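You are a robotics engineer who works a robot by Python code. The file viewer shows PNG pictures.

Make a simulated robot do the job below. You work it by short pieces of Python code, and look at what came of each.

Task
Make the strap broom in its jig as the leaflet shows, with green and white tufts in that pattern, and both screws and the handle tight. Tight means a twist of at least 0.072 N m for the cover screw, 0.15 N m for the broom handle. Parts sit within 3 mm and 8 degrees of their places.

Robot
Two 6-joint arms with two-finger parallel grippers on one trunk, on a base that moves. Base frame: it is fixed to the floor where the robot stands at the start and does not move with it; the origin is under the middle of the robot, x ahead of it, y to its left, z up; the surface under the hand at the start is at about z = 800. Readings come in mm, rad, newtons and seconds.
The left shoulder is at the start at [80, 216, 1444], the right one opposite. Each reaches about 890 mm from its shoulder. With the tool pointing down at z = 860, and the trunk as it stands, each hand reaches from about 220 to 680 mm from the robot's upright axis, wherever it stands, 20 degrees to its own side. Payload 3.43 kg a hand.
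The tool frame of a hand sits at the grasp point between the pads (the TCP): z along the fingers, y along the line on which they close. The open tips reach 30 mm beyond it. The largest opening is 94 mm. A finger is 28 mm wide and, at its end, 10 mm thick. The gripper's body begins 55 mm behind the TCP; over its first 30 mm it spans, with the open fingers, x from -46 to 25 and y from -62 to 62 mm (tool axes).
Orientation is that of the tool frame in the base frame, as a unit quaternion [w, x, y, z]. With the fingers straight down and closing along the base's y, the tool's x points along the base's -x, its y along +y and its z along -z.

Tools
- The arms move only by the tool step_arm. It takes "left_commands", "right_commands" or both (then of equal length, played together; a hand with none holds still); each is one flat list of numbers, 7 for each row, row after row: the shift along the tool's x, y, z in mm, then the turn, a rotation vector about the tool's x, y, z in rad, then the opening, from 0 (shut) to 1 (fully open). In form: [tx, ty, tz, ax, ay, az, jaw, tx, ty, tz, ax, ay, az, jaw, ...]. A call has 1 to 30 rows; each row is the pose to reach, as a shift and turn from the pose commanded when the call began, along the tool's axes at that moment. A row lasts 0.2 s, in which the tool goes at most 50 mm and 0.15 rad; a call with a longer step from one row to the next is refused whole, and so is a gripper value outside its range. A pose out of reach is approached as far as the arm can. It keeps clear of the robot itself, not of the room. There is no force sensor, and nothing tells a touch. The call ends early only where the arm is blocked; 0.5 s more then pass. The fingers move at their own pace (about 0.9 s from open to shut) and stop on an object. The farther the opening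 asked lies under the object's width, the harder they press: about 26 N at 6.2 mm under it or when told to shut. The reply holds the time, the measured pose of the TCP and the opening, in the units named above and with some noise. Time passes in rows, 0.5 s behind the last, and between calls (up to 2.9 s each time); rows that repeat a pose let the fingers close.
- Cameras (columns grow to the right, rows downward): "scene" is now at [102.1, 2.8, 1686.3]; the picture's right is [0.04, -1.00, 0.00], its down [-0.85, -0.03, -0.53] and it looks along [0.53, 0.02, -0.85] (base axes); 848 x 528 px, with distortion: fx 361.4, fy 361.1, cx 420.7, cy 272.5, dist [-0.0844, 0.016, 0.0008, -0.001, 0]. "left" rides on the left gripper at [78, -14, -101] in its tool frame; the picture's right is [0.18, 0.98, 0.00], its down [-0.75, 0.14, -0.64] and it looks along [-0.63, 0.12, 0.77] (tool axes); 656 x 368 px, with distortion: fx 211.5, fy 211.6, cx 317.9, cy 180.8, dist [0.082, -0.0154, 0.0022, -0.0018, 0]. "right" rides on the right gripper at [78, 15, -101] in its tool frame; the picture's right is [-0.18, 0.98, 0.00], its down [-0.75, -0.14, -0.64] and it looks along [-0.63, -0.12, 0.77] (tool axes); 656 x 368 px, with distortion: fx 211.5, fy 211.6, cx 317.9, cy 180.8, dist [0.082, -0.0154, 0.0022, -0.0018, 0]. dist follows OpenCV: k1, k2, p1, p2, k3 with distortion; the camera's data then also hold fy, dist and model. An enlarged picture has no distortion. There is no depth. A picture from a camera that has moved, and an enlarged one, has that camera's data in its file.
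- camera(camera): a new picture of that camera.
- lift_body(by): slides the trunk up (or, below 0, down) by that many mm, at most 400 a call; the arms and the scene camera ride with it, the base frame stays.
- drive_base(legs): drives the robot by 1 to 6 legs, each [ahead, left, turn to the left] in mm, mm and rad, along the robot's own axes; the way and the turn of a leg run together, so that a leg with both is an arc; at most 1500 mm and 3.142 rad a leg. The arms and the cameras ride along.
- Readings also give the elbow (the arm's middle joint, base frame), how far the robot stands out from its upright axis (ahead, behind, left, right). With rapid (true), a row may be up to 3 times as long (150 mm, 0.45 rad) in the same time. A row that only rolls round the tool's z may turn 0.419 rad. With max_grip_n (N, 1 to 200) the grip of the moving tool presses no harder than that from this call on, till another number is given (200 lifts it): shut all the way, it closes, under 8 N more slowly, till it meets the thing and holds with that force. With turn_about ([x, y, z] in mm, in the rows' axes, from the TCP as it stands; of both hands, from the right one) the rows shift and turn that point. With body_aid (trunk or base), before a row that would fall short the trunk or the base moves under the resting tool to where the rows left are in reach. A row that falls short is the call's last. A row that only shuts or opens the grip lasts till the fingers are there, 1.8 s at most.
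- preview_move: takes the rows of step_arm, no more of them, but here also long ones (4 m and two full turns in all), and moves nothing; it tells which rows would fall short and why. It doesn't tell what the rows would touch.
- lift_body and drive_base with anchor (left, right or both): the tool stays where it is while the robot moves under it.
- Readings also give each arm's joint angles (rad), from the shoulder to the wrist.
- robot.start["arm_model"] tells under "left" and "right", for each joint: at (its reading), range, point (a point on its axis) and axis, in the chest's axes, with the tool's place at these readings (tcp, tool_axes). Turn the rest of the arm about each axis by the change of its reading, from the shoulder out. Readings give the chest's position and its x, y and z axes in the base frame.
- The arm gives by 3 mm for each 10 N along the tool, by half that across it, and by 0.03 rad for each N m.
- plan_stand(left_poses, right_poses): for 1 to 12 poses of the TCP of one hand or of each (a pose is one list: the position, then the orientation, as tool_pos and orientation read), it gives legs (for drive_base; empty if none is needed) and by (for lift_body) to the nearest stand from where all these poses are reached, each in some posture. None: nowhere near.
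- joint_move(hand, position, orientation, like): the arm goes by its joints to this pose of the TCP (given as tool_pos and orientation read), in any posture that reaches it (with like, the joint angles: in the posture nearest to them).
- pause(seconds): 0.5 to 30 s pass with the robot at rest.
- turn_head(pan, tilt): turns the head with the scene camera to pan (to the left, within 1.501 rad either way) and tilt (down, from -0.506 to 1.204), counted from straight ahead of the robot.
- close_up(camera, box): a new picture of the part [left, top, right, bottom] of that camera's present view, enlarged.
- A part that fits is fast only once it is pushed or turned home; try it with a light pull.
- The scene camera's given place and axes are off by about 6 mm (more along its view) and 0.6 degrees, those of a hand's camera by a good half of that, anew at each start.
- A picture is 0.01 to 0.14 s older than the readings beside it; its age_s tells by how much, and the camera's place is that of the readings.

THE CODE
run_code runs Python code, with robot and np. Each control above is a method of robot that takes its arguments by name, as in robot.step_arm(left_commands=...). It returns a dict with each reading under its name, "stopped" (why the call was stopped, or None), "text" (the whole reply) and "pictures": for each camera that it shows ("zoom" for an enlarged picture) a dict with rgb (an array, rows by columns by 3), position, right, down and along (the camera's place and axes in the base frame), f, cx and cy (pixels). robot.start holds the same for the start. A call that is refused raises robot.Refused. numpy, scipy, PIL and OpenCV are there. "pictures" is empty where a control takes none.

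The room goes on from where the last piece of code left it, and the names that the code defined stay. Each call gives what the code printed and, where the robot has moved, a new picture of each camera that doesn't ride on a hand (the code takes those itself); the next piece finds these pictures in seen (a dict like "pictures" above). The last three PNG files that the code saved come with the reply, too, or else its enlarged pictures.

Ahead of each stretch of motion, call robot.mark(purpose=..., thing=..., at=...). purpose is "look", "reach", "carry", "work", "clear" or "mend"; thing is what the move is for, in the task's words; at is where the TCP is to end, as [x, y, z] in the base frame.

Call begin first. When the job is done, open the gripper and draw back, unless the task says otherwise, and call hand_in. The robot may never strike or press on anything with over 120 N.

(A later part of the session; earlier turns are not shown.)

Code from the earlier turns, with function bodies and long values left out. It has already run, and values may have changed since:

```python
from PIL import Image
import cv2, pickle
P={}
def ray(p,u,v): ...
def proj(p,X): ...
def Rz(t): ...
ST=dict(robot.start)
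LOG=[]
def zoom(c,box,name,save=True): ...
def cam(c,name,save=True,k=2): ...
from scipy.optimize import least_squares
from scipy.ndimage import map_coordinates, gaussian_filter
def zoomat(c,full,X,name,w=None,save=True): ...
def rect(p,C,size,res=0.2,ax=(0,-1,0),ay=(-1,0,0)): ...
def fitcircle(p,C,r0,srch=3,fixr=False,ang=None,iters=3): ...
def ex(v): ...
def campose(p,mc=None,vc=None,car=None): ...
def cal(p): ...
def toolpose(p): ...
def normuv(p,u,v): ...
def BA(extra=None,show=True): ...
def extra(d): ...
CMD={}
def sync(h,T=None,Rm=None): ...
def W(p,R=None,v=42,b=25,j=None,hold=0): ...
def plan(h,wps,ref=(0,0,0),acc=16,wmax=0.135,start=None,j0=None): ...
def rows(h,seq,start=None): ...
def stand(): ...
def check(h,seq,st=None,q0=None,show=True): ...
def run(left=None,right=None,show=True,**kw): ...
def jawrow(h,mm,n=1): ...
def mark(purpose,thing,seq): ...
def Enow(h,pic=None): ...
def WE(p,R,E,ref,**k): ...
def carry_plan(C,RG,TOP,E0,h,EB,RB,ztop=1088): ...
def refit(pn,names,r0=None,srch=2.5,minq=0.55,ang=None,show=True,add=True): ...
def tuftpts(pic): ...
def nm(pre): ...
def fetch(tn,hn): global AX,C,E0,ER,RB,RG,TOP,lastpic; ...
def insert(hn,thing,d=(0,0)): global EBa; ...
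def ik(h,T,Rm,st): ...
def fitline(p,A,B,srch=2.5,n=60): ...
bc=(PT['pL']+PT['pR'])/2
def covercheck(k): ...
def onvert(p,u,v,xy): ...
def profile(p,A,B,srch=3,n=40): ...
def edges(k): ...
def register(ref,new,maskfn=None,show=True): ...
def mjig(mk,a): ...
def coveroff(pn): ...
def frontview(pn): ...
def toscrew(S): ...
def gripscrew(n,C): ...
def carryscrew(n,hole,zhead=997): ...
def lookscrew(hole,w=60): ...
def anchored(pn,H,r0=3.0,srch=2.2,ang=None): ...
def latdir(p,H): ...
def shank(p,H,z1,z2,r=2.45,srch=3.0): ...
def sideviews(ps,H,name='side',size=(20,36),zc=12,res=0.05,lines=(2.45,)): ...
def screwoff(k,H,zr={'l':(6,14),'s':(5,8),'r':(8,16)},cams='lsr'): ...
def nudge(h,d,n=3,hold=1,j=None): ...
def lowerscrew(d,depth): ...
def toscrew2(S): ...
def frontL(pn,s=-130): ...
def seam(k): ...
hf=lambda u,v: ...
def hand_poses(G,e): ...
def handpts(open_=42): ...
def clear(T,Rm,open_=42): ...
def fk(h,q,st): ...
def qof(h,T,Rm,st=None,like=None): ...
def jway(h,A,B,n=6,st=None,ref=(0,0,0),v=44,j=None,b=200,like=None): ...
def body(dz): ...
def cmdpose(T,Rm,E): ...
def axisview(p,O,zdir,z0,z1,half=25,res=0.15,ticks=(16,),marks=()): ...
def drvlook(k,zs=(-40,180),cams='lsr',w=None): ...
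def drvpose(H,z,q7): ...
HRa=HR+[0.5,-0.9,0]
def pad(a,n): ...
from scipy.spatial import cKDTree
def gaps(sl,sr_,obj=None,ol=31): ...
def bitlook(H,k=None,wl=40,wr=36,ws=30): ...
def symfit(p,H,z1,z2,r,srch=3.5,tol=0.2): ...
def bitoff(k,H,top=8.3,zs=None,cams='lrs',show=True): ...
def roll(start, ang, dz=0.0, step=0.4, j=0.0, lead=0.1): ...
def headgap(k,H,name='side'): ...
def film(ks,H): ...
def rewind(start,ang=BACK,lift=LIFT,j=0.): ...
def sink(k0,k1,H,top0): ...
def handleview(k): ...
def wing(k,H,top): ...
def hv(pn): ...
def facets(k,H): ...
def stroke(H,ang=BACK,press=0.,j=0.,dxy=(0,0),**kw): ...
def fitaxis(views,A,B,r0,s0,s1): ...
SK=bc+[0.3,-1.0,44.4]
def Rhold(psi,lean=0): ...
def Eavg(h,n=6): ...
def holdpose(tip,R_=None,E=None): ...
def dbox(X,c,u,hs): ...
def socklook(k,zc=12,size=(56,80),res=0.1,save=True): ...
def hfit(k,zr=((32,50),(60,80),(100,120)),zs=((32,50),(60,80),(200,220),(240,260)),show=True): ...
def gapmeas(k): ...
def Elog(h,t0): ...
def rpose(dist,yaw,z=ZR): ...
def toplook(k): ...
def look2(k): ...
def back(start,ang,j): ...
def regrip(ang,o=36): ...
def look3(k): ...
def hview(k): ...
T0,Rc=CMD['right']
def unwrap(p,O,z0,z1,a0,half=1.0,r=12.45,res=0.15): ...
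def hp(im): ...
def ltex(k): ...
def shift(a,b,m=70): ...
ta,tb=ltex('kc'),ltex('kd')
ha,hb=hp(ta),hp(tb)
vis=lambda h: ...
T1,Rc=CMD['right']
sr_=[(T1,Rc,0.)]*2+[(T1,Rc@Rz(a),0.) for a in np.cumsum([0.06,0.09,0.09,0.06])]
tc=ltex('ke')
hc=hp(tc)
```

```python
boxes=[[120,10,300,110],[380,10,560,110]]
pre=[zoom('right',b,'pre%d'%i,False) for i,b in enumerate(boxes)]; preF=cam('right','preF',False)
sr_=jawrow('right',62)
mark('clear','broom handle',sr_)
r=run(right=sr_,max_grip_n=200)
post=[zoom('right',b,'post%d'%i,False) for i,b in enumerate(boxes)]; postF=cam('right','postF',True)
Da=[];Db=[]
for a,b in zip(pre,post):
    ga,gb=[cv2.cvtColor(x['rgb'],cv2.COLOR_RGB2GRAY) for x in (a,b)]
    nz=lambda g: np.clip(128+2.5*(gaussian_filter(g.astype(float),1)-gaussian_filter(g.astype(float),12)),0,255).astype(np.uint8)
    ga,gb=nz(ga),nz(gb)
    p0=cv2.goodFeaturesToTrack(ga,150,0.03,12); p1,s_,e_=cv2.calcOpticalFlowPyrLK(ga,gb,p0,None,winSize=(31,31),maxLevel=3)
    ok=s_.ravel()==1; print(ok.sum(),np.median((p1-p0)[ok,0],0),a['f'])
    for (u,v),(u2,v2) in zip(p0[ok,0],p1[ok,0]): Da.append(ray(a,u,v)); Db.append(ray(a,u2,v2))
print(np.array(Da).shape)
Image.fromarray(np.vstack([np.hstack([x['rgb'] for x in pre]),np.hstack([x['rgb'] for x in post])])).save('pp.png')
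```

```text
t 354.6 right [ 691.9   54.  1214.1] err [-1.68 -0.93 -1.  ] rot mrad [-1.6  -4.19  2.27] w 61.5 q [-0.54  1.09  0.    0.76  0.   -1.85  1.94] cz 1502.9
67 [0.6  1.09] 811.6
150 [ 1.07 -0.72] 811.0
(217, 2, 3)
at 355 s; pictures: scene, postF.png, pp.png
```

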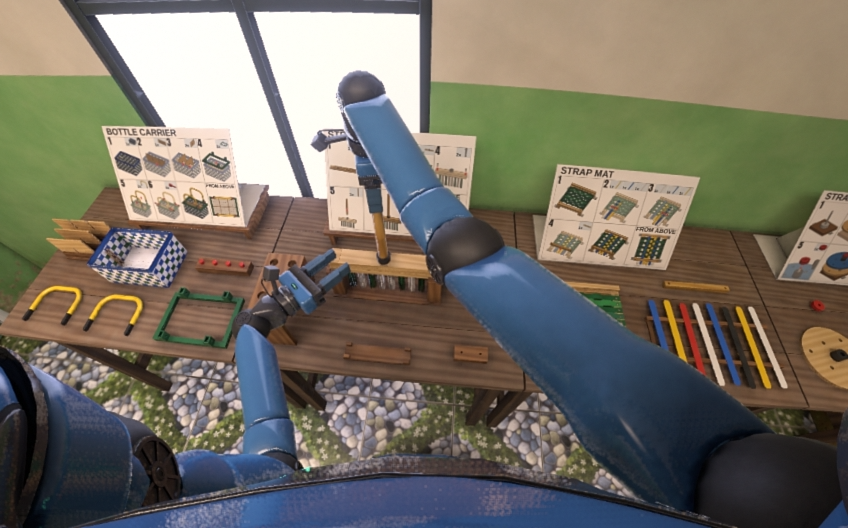

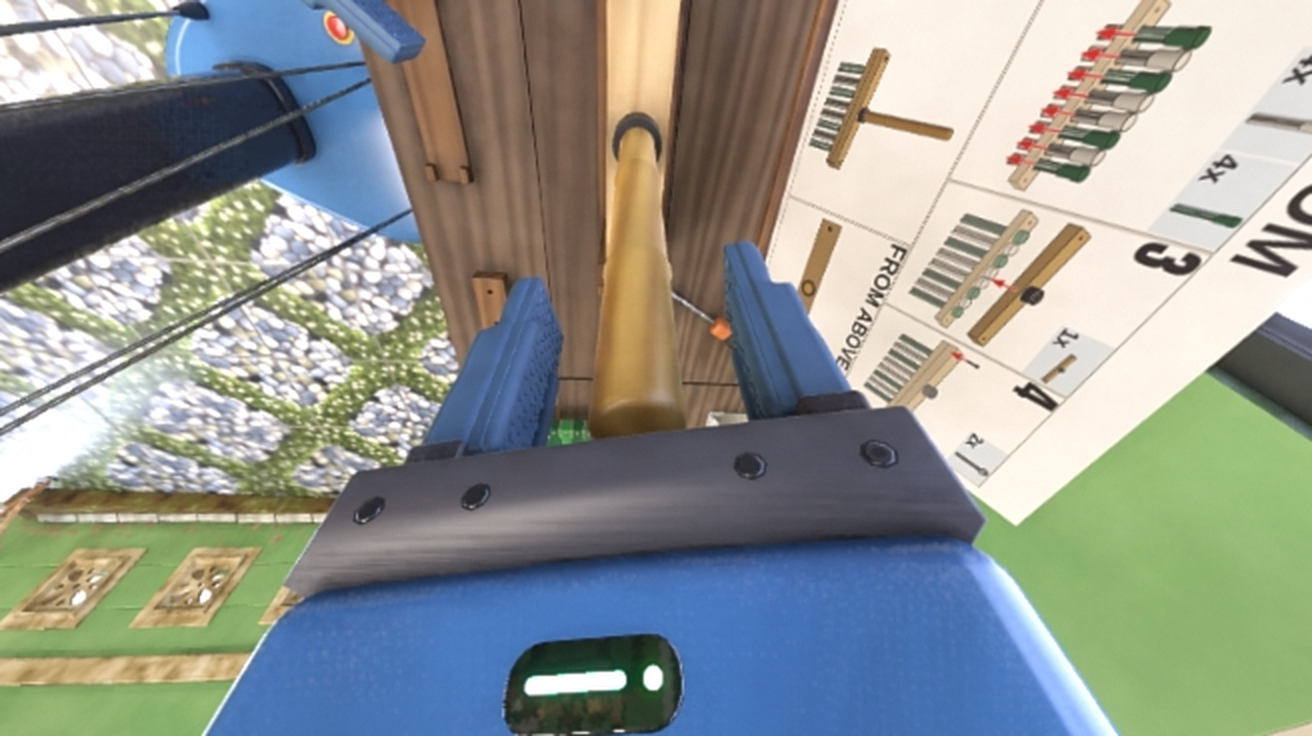

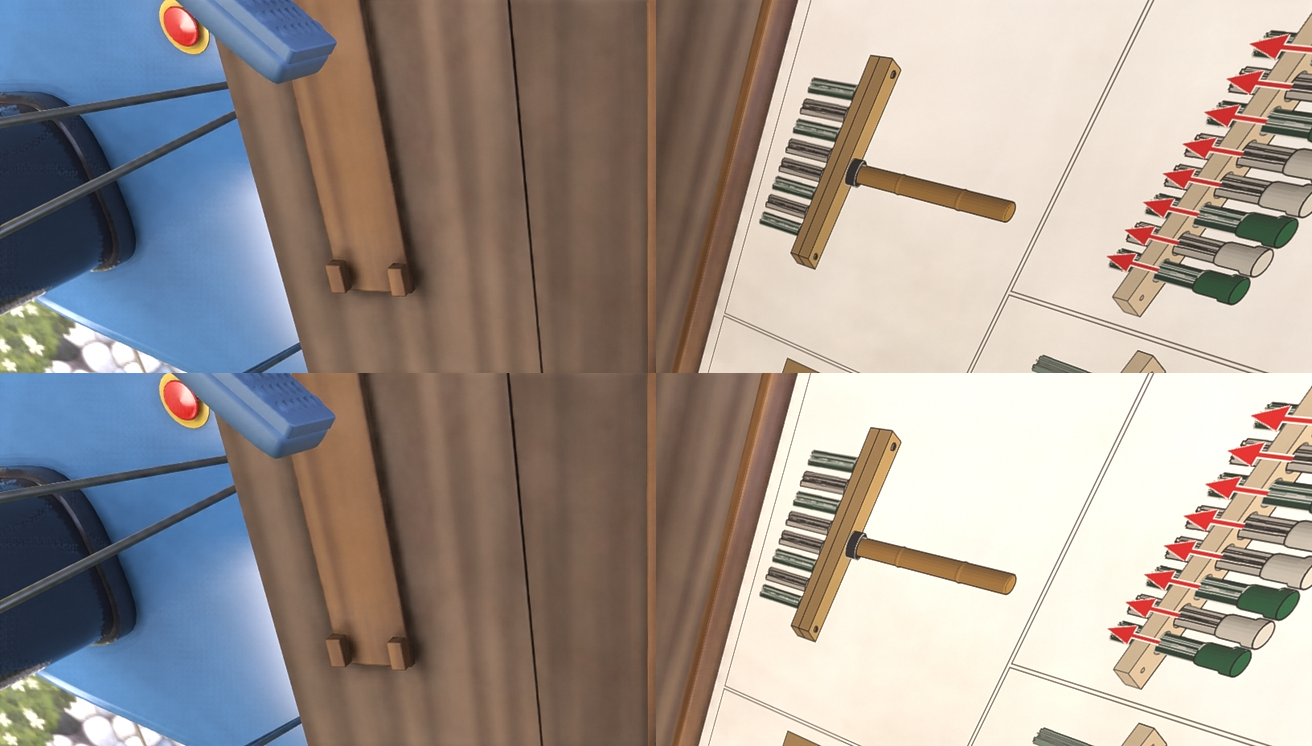

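```python
for s in LOG[-17:]:
    print(s['clock'],s['left_tool_pos'],s['left_width'],s['right_tool_pos'],s['right_width'],s['right_joint angles'][4:],s['right_orientation'])
Da_=np.array(Da)[:,1];Db_=np.array(Db)[:,1]; Oa=np.array(Da)[:,0]
Da_/=np.linalg.norm(Da_,axis=1)[:,None];Db_/=np.linalg.norm(Db_,axis=1)[:,None]
o=least_squares(lambda w:(Db_@ex(w/1000).T-Da_).ravel()*811,[0,0,0.],loss='cauchy',f_scale=0.3); print('hand turned by mrad',o.x,np.median(np.abs(o.fun)))
C0=SK+[0,0,150]; ims=[]
for k in ('sk4z','sk5z','sk6d'):
    p=cal(k); ims.append(rect(p,C0,(80,90),0.2,ax=latdir(p,SK),ay=(0,0,-1)))
im=np.hstack(ims).copy(); im[::50,::4]=(0,255,255); Image.fromarray(im).save('creep.png')
```

```text
299.2 [559.8, 102.9, 1205.6] 48.5 [809.4, -177.5, 1105.3] 41.4 [-0.222, -1.36, 0.848] [0.141, 0.297, 0.943, -0.047]
305.2 [483.7, 61.6, 909.3] 44.1 [742.1, -38.8, 1228.7] 65.3 [-0.009, -1.857, -1.717] [0.001, 0.866, -0.499, 0.004]
307.5 [486.5, 63.4, 840.0] 23.7 [741.8, -39.0, 1228.6] 59.9 [-0.009, -1.859, -1.717] [0.001, 0.866, -0.499, 0.004]
312.0 [675.8, 62.9, 1146.0] 23.7 [741.6, -38.9, 1228.7] 59.9 [-0.009, -1.859, -1.717] [0.001, 0.866, -0.499, 0.004]
313.7 [677.5, 67.4, 1128.1] 24.4 [740.0, -39.7, 1229.7] 59.9 [-0.009, -1.859, -1.717] [0.001, 0.866, -0.499, 0.004]
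314.8 [677.2, 67.2, 1124.8] 24.6 [739.4, -39.0, 1229.3] 59.9 [-0.009, -1.859, -1.717] [0.001, 0.866, -0.499, 0.004]
318.6 [677.1, 67.2, 1124.4] 24.0 [691.8, 51.0, 1227.8] 39.7 [0.0, -1.874, -2.824] [-0.001, 0.994, 0.11, 0.002]
324.2 [676.3, 67.9, 1122.2] 42.1 [691.6, 52.4, 1224.1] 24.7 [0.002, -1.868, 2.838] [0.0, 0.913, 0.408, -0.001]
330.0 [585.0, 152.8, 1073.6] 42.1 [691.0, 53.0, 1224.0] 24.3 [0.002, -1.866, -2.826] [-0.001, 0.994, 0.111, -0.002]
333.5 [584.8, 152.6, 1073.6] 42.1 [690.5, 54.2, 1220.4] 24.3 [0.0, -1.862, 2.84] [0.0, 0.913, 0.409, 0.0]
338.7 [584.5, 152.8, 1075.0] 42.1 [690.6, 53.8, 1220.7] 24.8 [0.0, -1.859, -2.82] [0.001, 0.994, 0.108, -0.002]
342.3 [584.6, 152.8, 1075.1] 42.1 [692.6, 54.8, 1217.2] 24.8 [0.0, -1.85, 2.84] [0.0, 0.913, 0.408, -0.002]
347.3 [585.0, 152.9, 1074.8] 42.1 [692.1, 55.0, 1217.1] 24.8 [0.002, -1.855, -1.56] [-0.001, 0.868, -0.497, -0.001]
350.6 [584.5, 152.7, 1075.1] 42.1 [690.8, 53.7, 1217.1] 24.3 [0.002, -1.85, 1.237] [-0.002, 0.342, 0.94, 0.0]
352.1 [584.6, 152.8, 1075.0] 42.1 [691.2, 52.3, 1215.9] 24.4 [0.002, -1.85, 1.634] [-0.001, 0.52, 0.854, 0.0]
353.7 [584.7, 152.9, 1074.9] 42.1 [691.0, 52.4, 1215.7] 24.4 [0.003, -1.852, 1.934] [-0.002, 0.642, 0.767, 0.001]
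354.6 [584.7, 152.9, 1075.0] 42.1 [691.9, 54.0, 1214.1] 61.5 [0.003, -1.85, 1.936] [-0.002, 0.642, 0.767, 0.001]
hand turned by mrad [ 0.22  0.06 -1.34] 0.09224201374317365
at 355 s; pictures: creep.png
```

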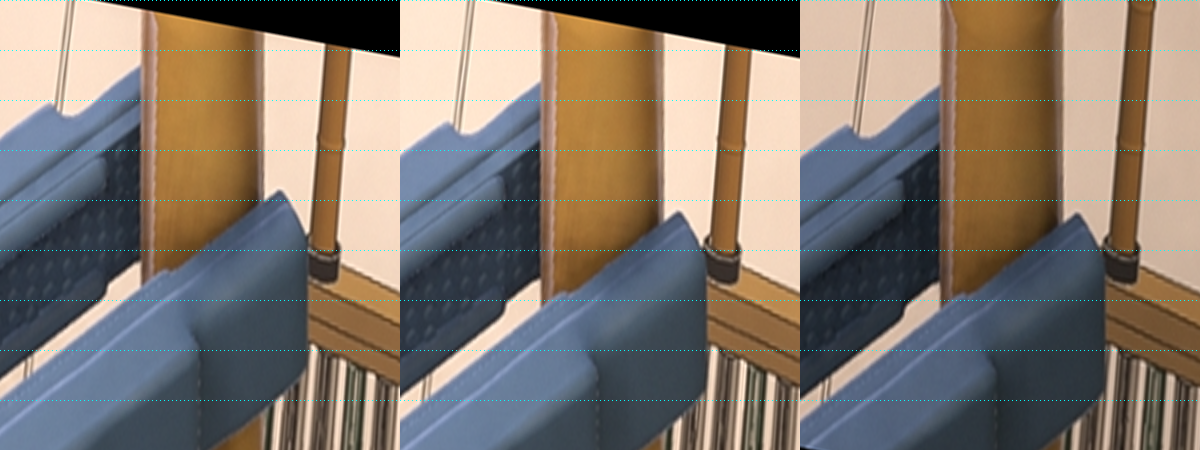

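```python
T0,Rc=CMD['right']
wr=[W(T0-Rc[:,0]*55,Rc,v=30,b=30),W(np.array([765.,-140,T0[2]]),Rc,v=40)]
sr_=plan('right',wr); check('right',sr_)
hx=np.r_[SK[:2],0]+np.linspace(980,1249,60)[:,None]*[0,0,1]
print([round(float(cKDTree(hx).query(T+handpts(62)@Rm.T)[0].min()-12.5)) for T,Rm,j in sr_])
mark('clear','broom handle',sr_)
r=run(right=sr_)
cam('scene','sz',False); cam('left','lz',True); cam('right','rz',False)
zoomat('scene',P['sz'],bc+[0,0,90],'szz',w=290)
```

```text
right 8 rows; reach margin 24.3 joint margins [1.34 1.07 9.   0.72 2.85 0.08 1.08] max jump 0.08 end q [-0.22  1.08  0.    0.78  0.01 -1.87  1.62]
[9, 9, 30, 35, 50, 79, 99, 106]
t 356.7 right [ 762.4 -141.1 1216.8] err [-2.6 -1.1  1.7] rot mrad [-1.6  -4.19  2.27] w 61.5 q [-0.22  1.06  0.    0.83  0.01 -1.89  1.61] cz 1502.9
at 357 s; pictures: scene, lz.png, szz.png
```

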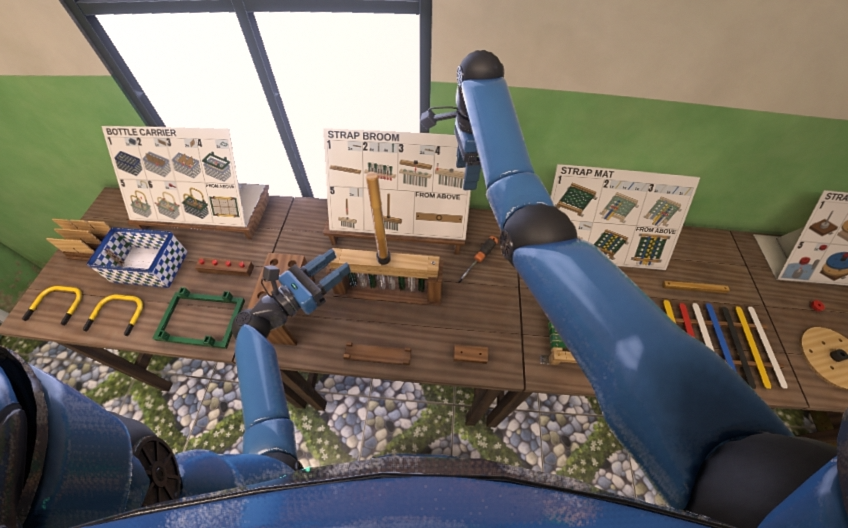

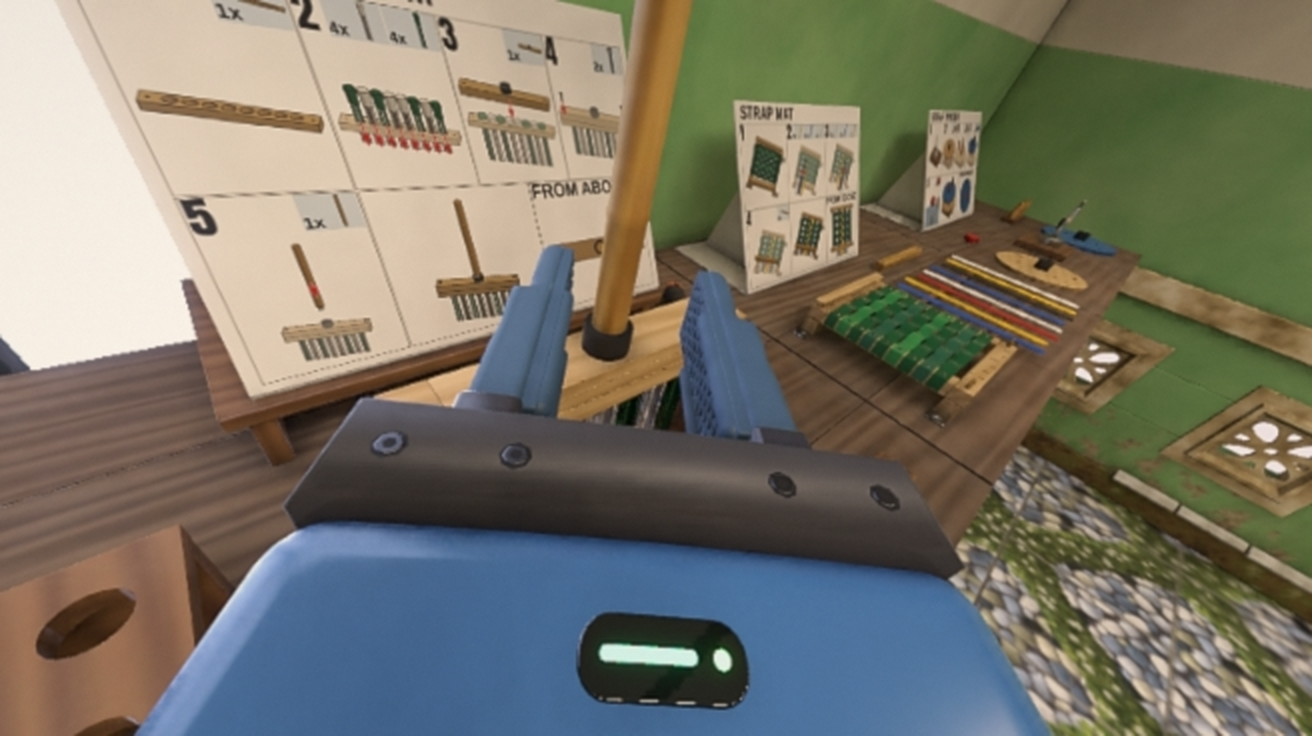

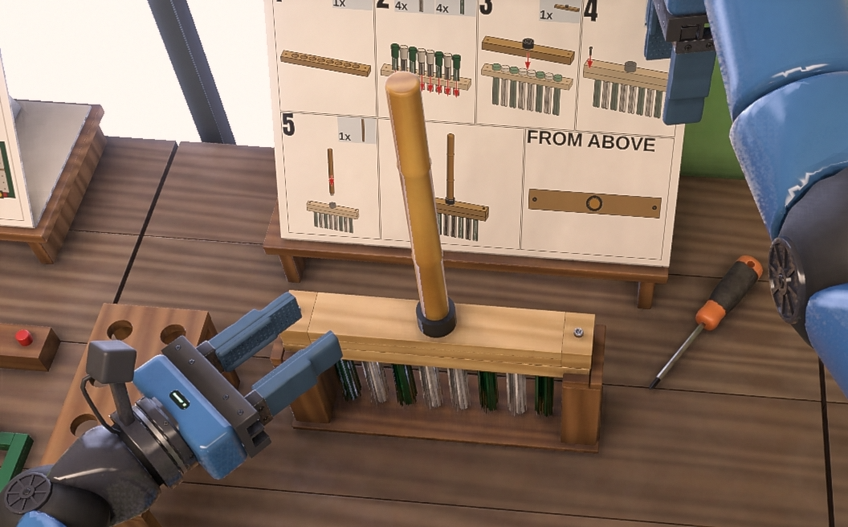

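```python
zoomat('left',P['lz'],SK+[0,0,5],'lzz',save=False); zoomat('scene',P['sz'],SK+[0,0,0],'szs',w=150,save=False)
zoomat('left',P['lz'],SK+[0,0,130],'lzy',w=330,save=False); zoomat('scene',P['sz'],SK+[0,0,160],'szy',w=190,save=False)
for a,b in (('lzz','lzy'),('szs','szy')):
    print(a,'socket',np.round(symfit(cal(a),SK,-12,-2,17.8,tol=.4)[1:],2),'handle',[np.round(symfit(cal(b),SK,z,z+20,12.45,tol=.4)[1],2) for z in (20,110,160,215)])
p=cal('szs'); C,r_,q=fitcircle(p,np.r_[HRa[:2],961.5],4.3,srch=1.5); print('right screw',C,HRa)
zoomat('right',P['rz'],np.r_[HRa[:2],958],'rzz',w=330,save=False)
print([k for k in P if P[k]['cam']=='scene'][:4])
k0=[k for k in P if P[k]['cam']=='scene'][0]
im=np.hstack([rect(cal(k),np.array([770,-210,812.]),(200,240),0.4) for k in (k0,'szz')]); Image.fromarray(im).save('sd.png')
Image.fromarray(P['szs']['rgb']).resize((1484,922),Image.LANCZOS).save('fin.png')
print(clear(*CMD['left']),clear(*CMD['right'],62))
```

```text
lzz socket [-0.85 18.  ] handle [np.float64(-0.83), np.float64(-0.73), np.float64(-0.68), np.float64(3.47)]
szs socket [-0.4 17.9] handle [np.float64(-0.58), np.float64(-0.63), np.float64(-0.03), np.float64(0.12)]
right screw [682.59 -78.58 961.5 ] [683.53 -79.18 958.48]
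['s0', 's_rack', 's_jig', 's_handle']
{'jig': 95.1, 'board': 282.9, 'sheet': 313.2, 'table': 222.3} {'jig': 216.9, 'board': 317.1, 'sheet': 178.0, 'table': 386.3}
at 357 s; pictures: sd.png, fin.png
```

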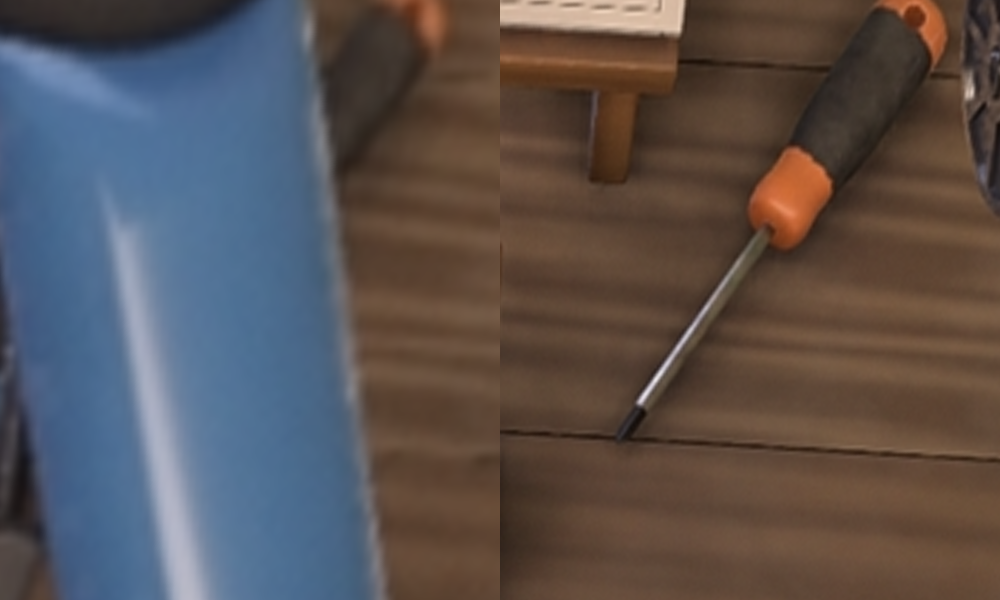

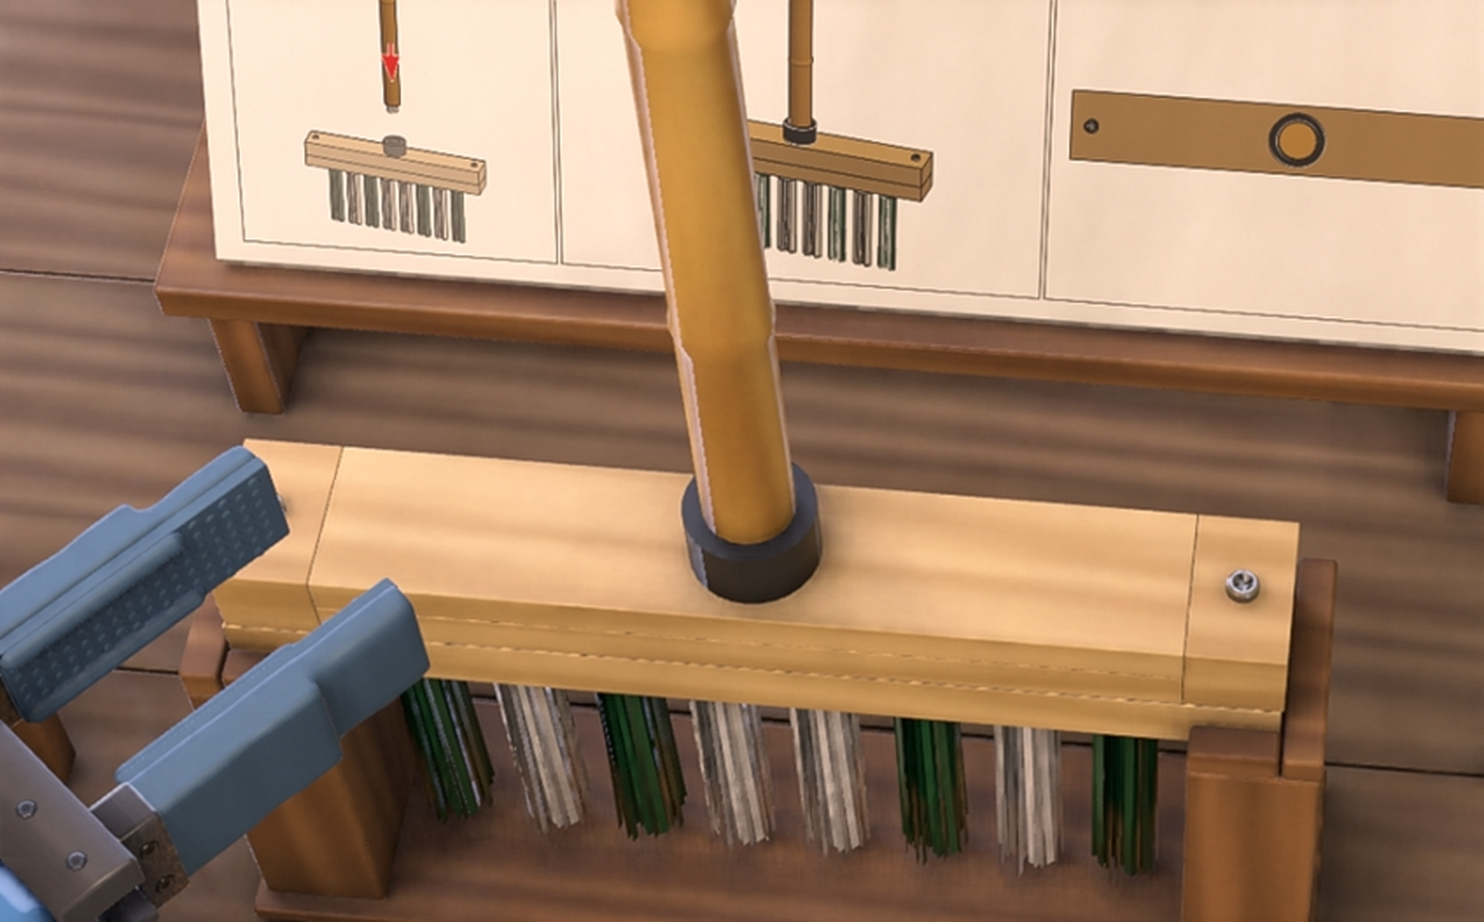

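Request:
hand_in()

```text
Handed in.
```

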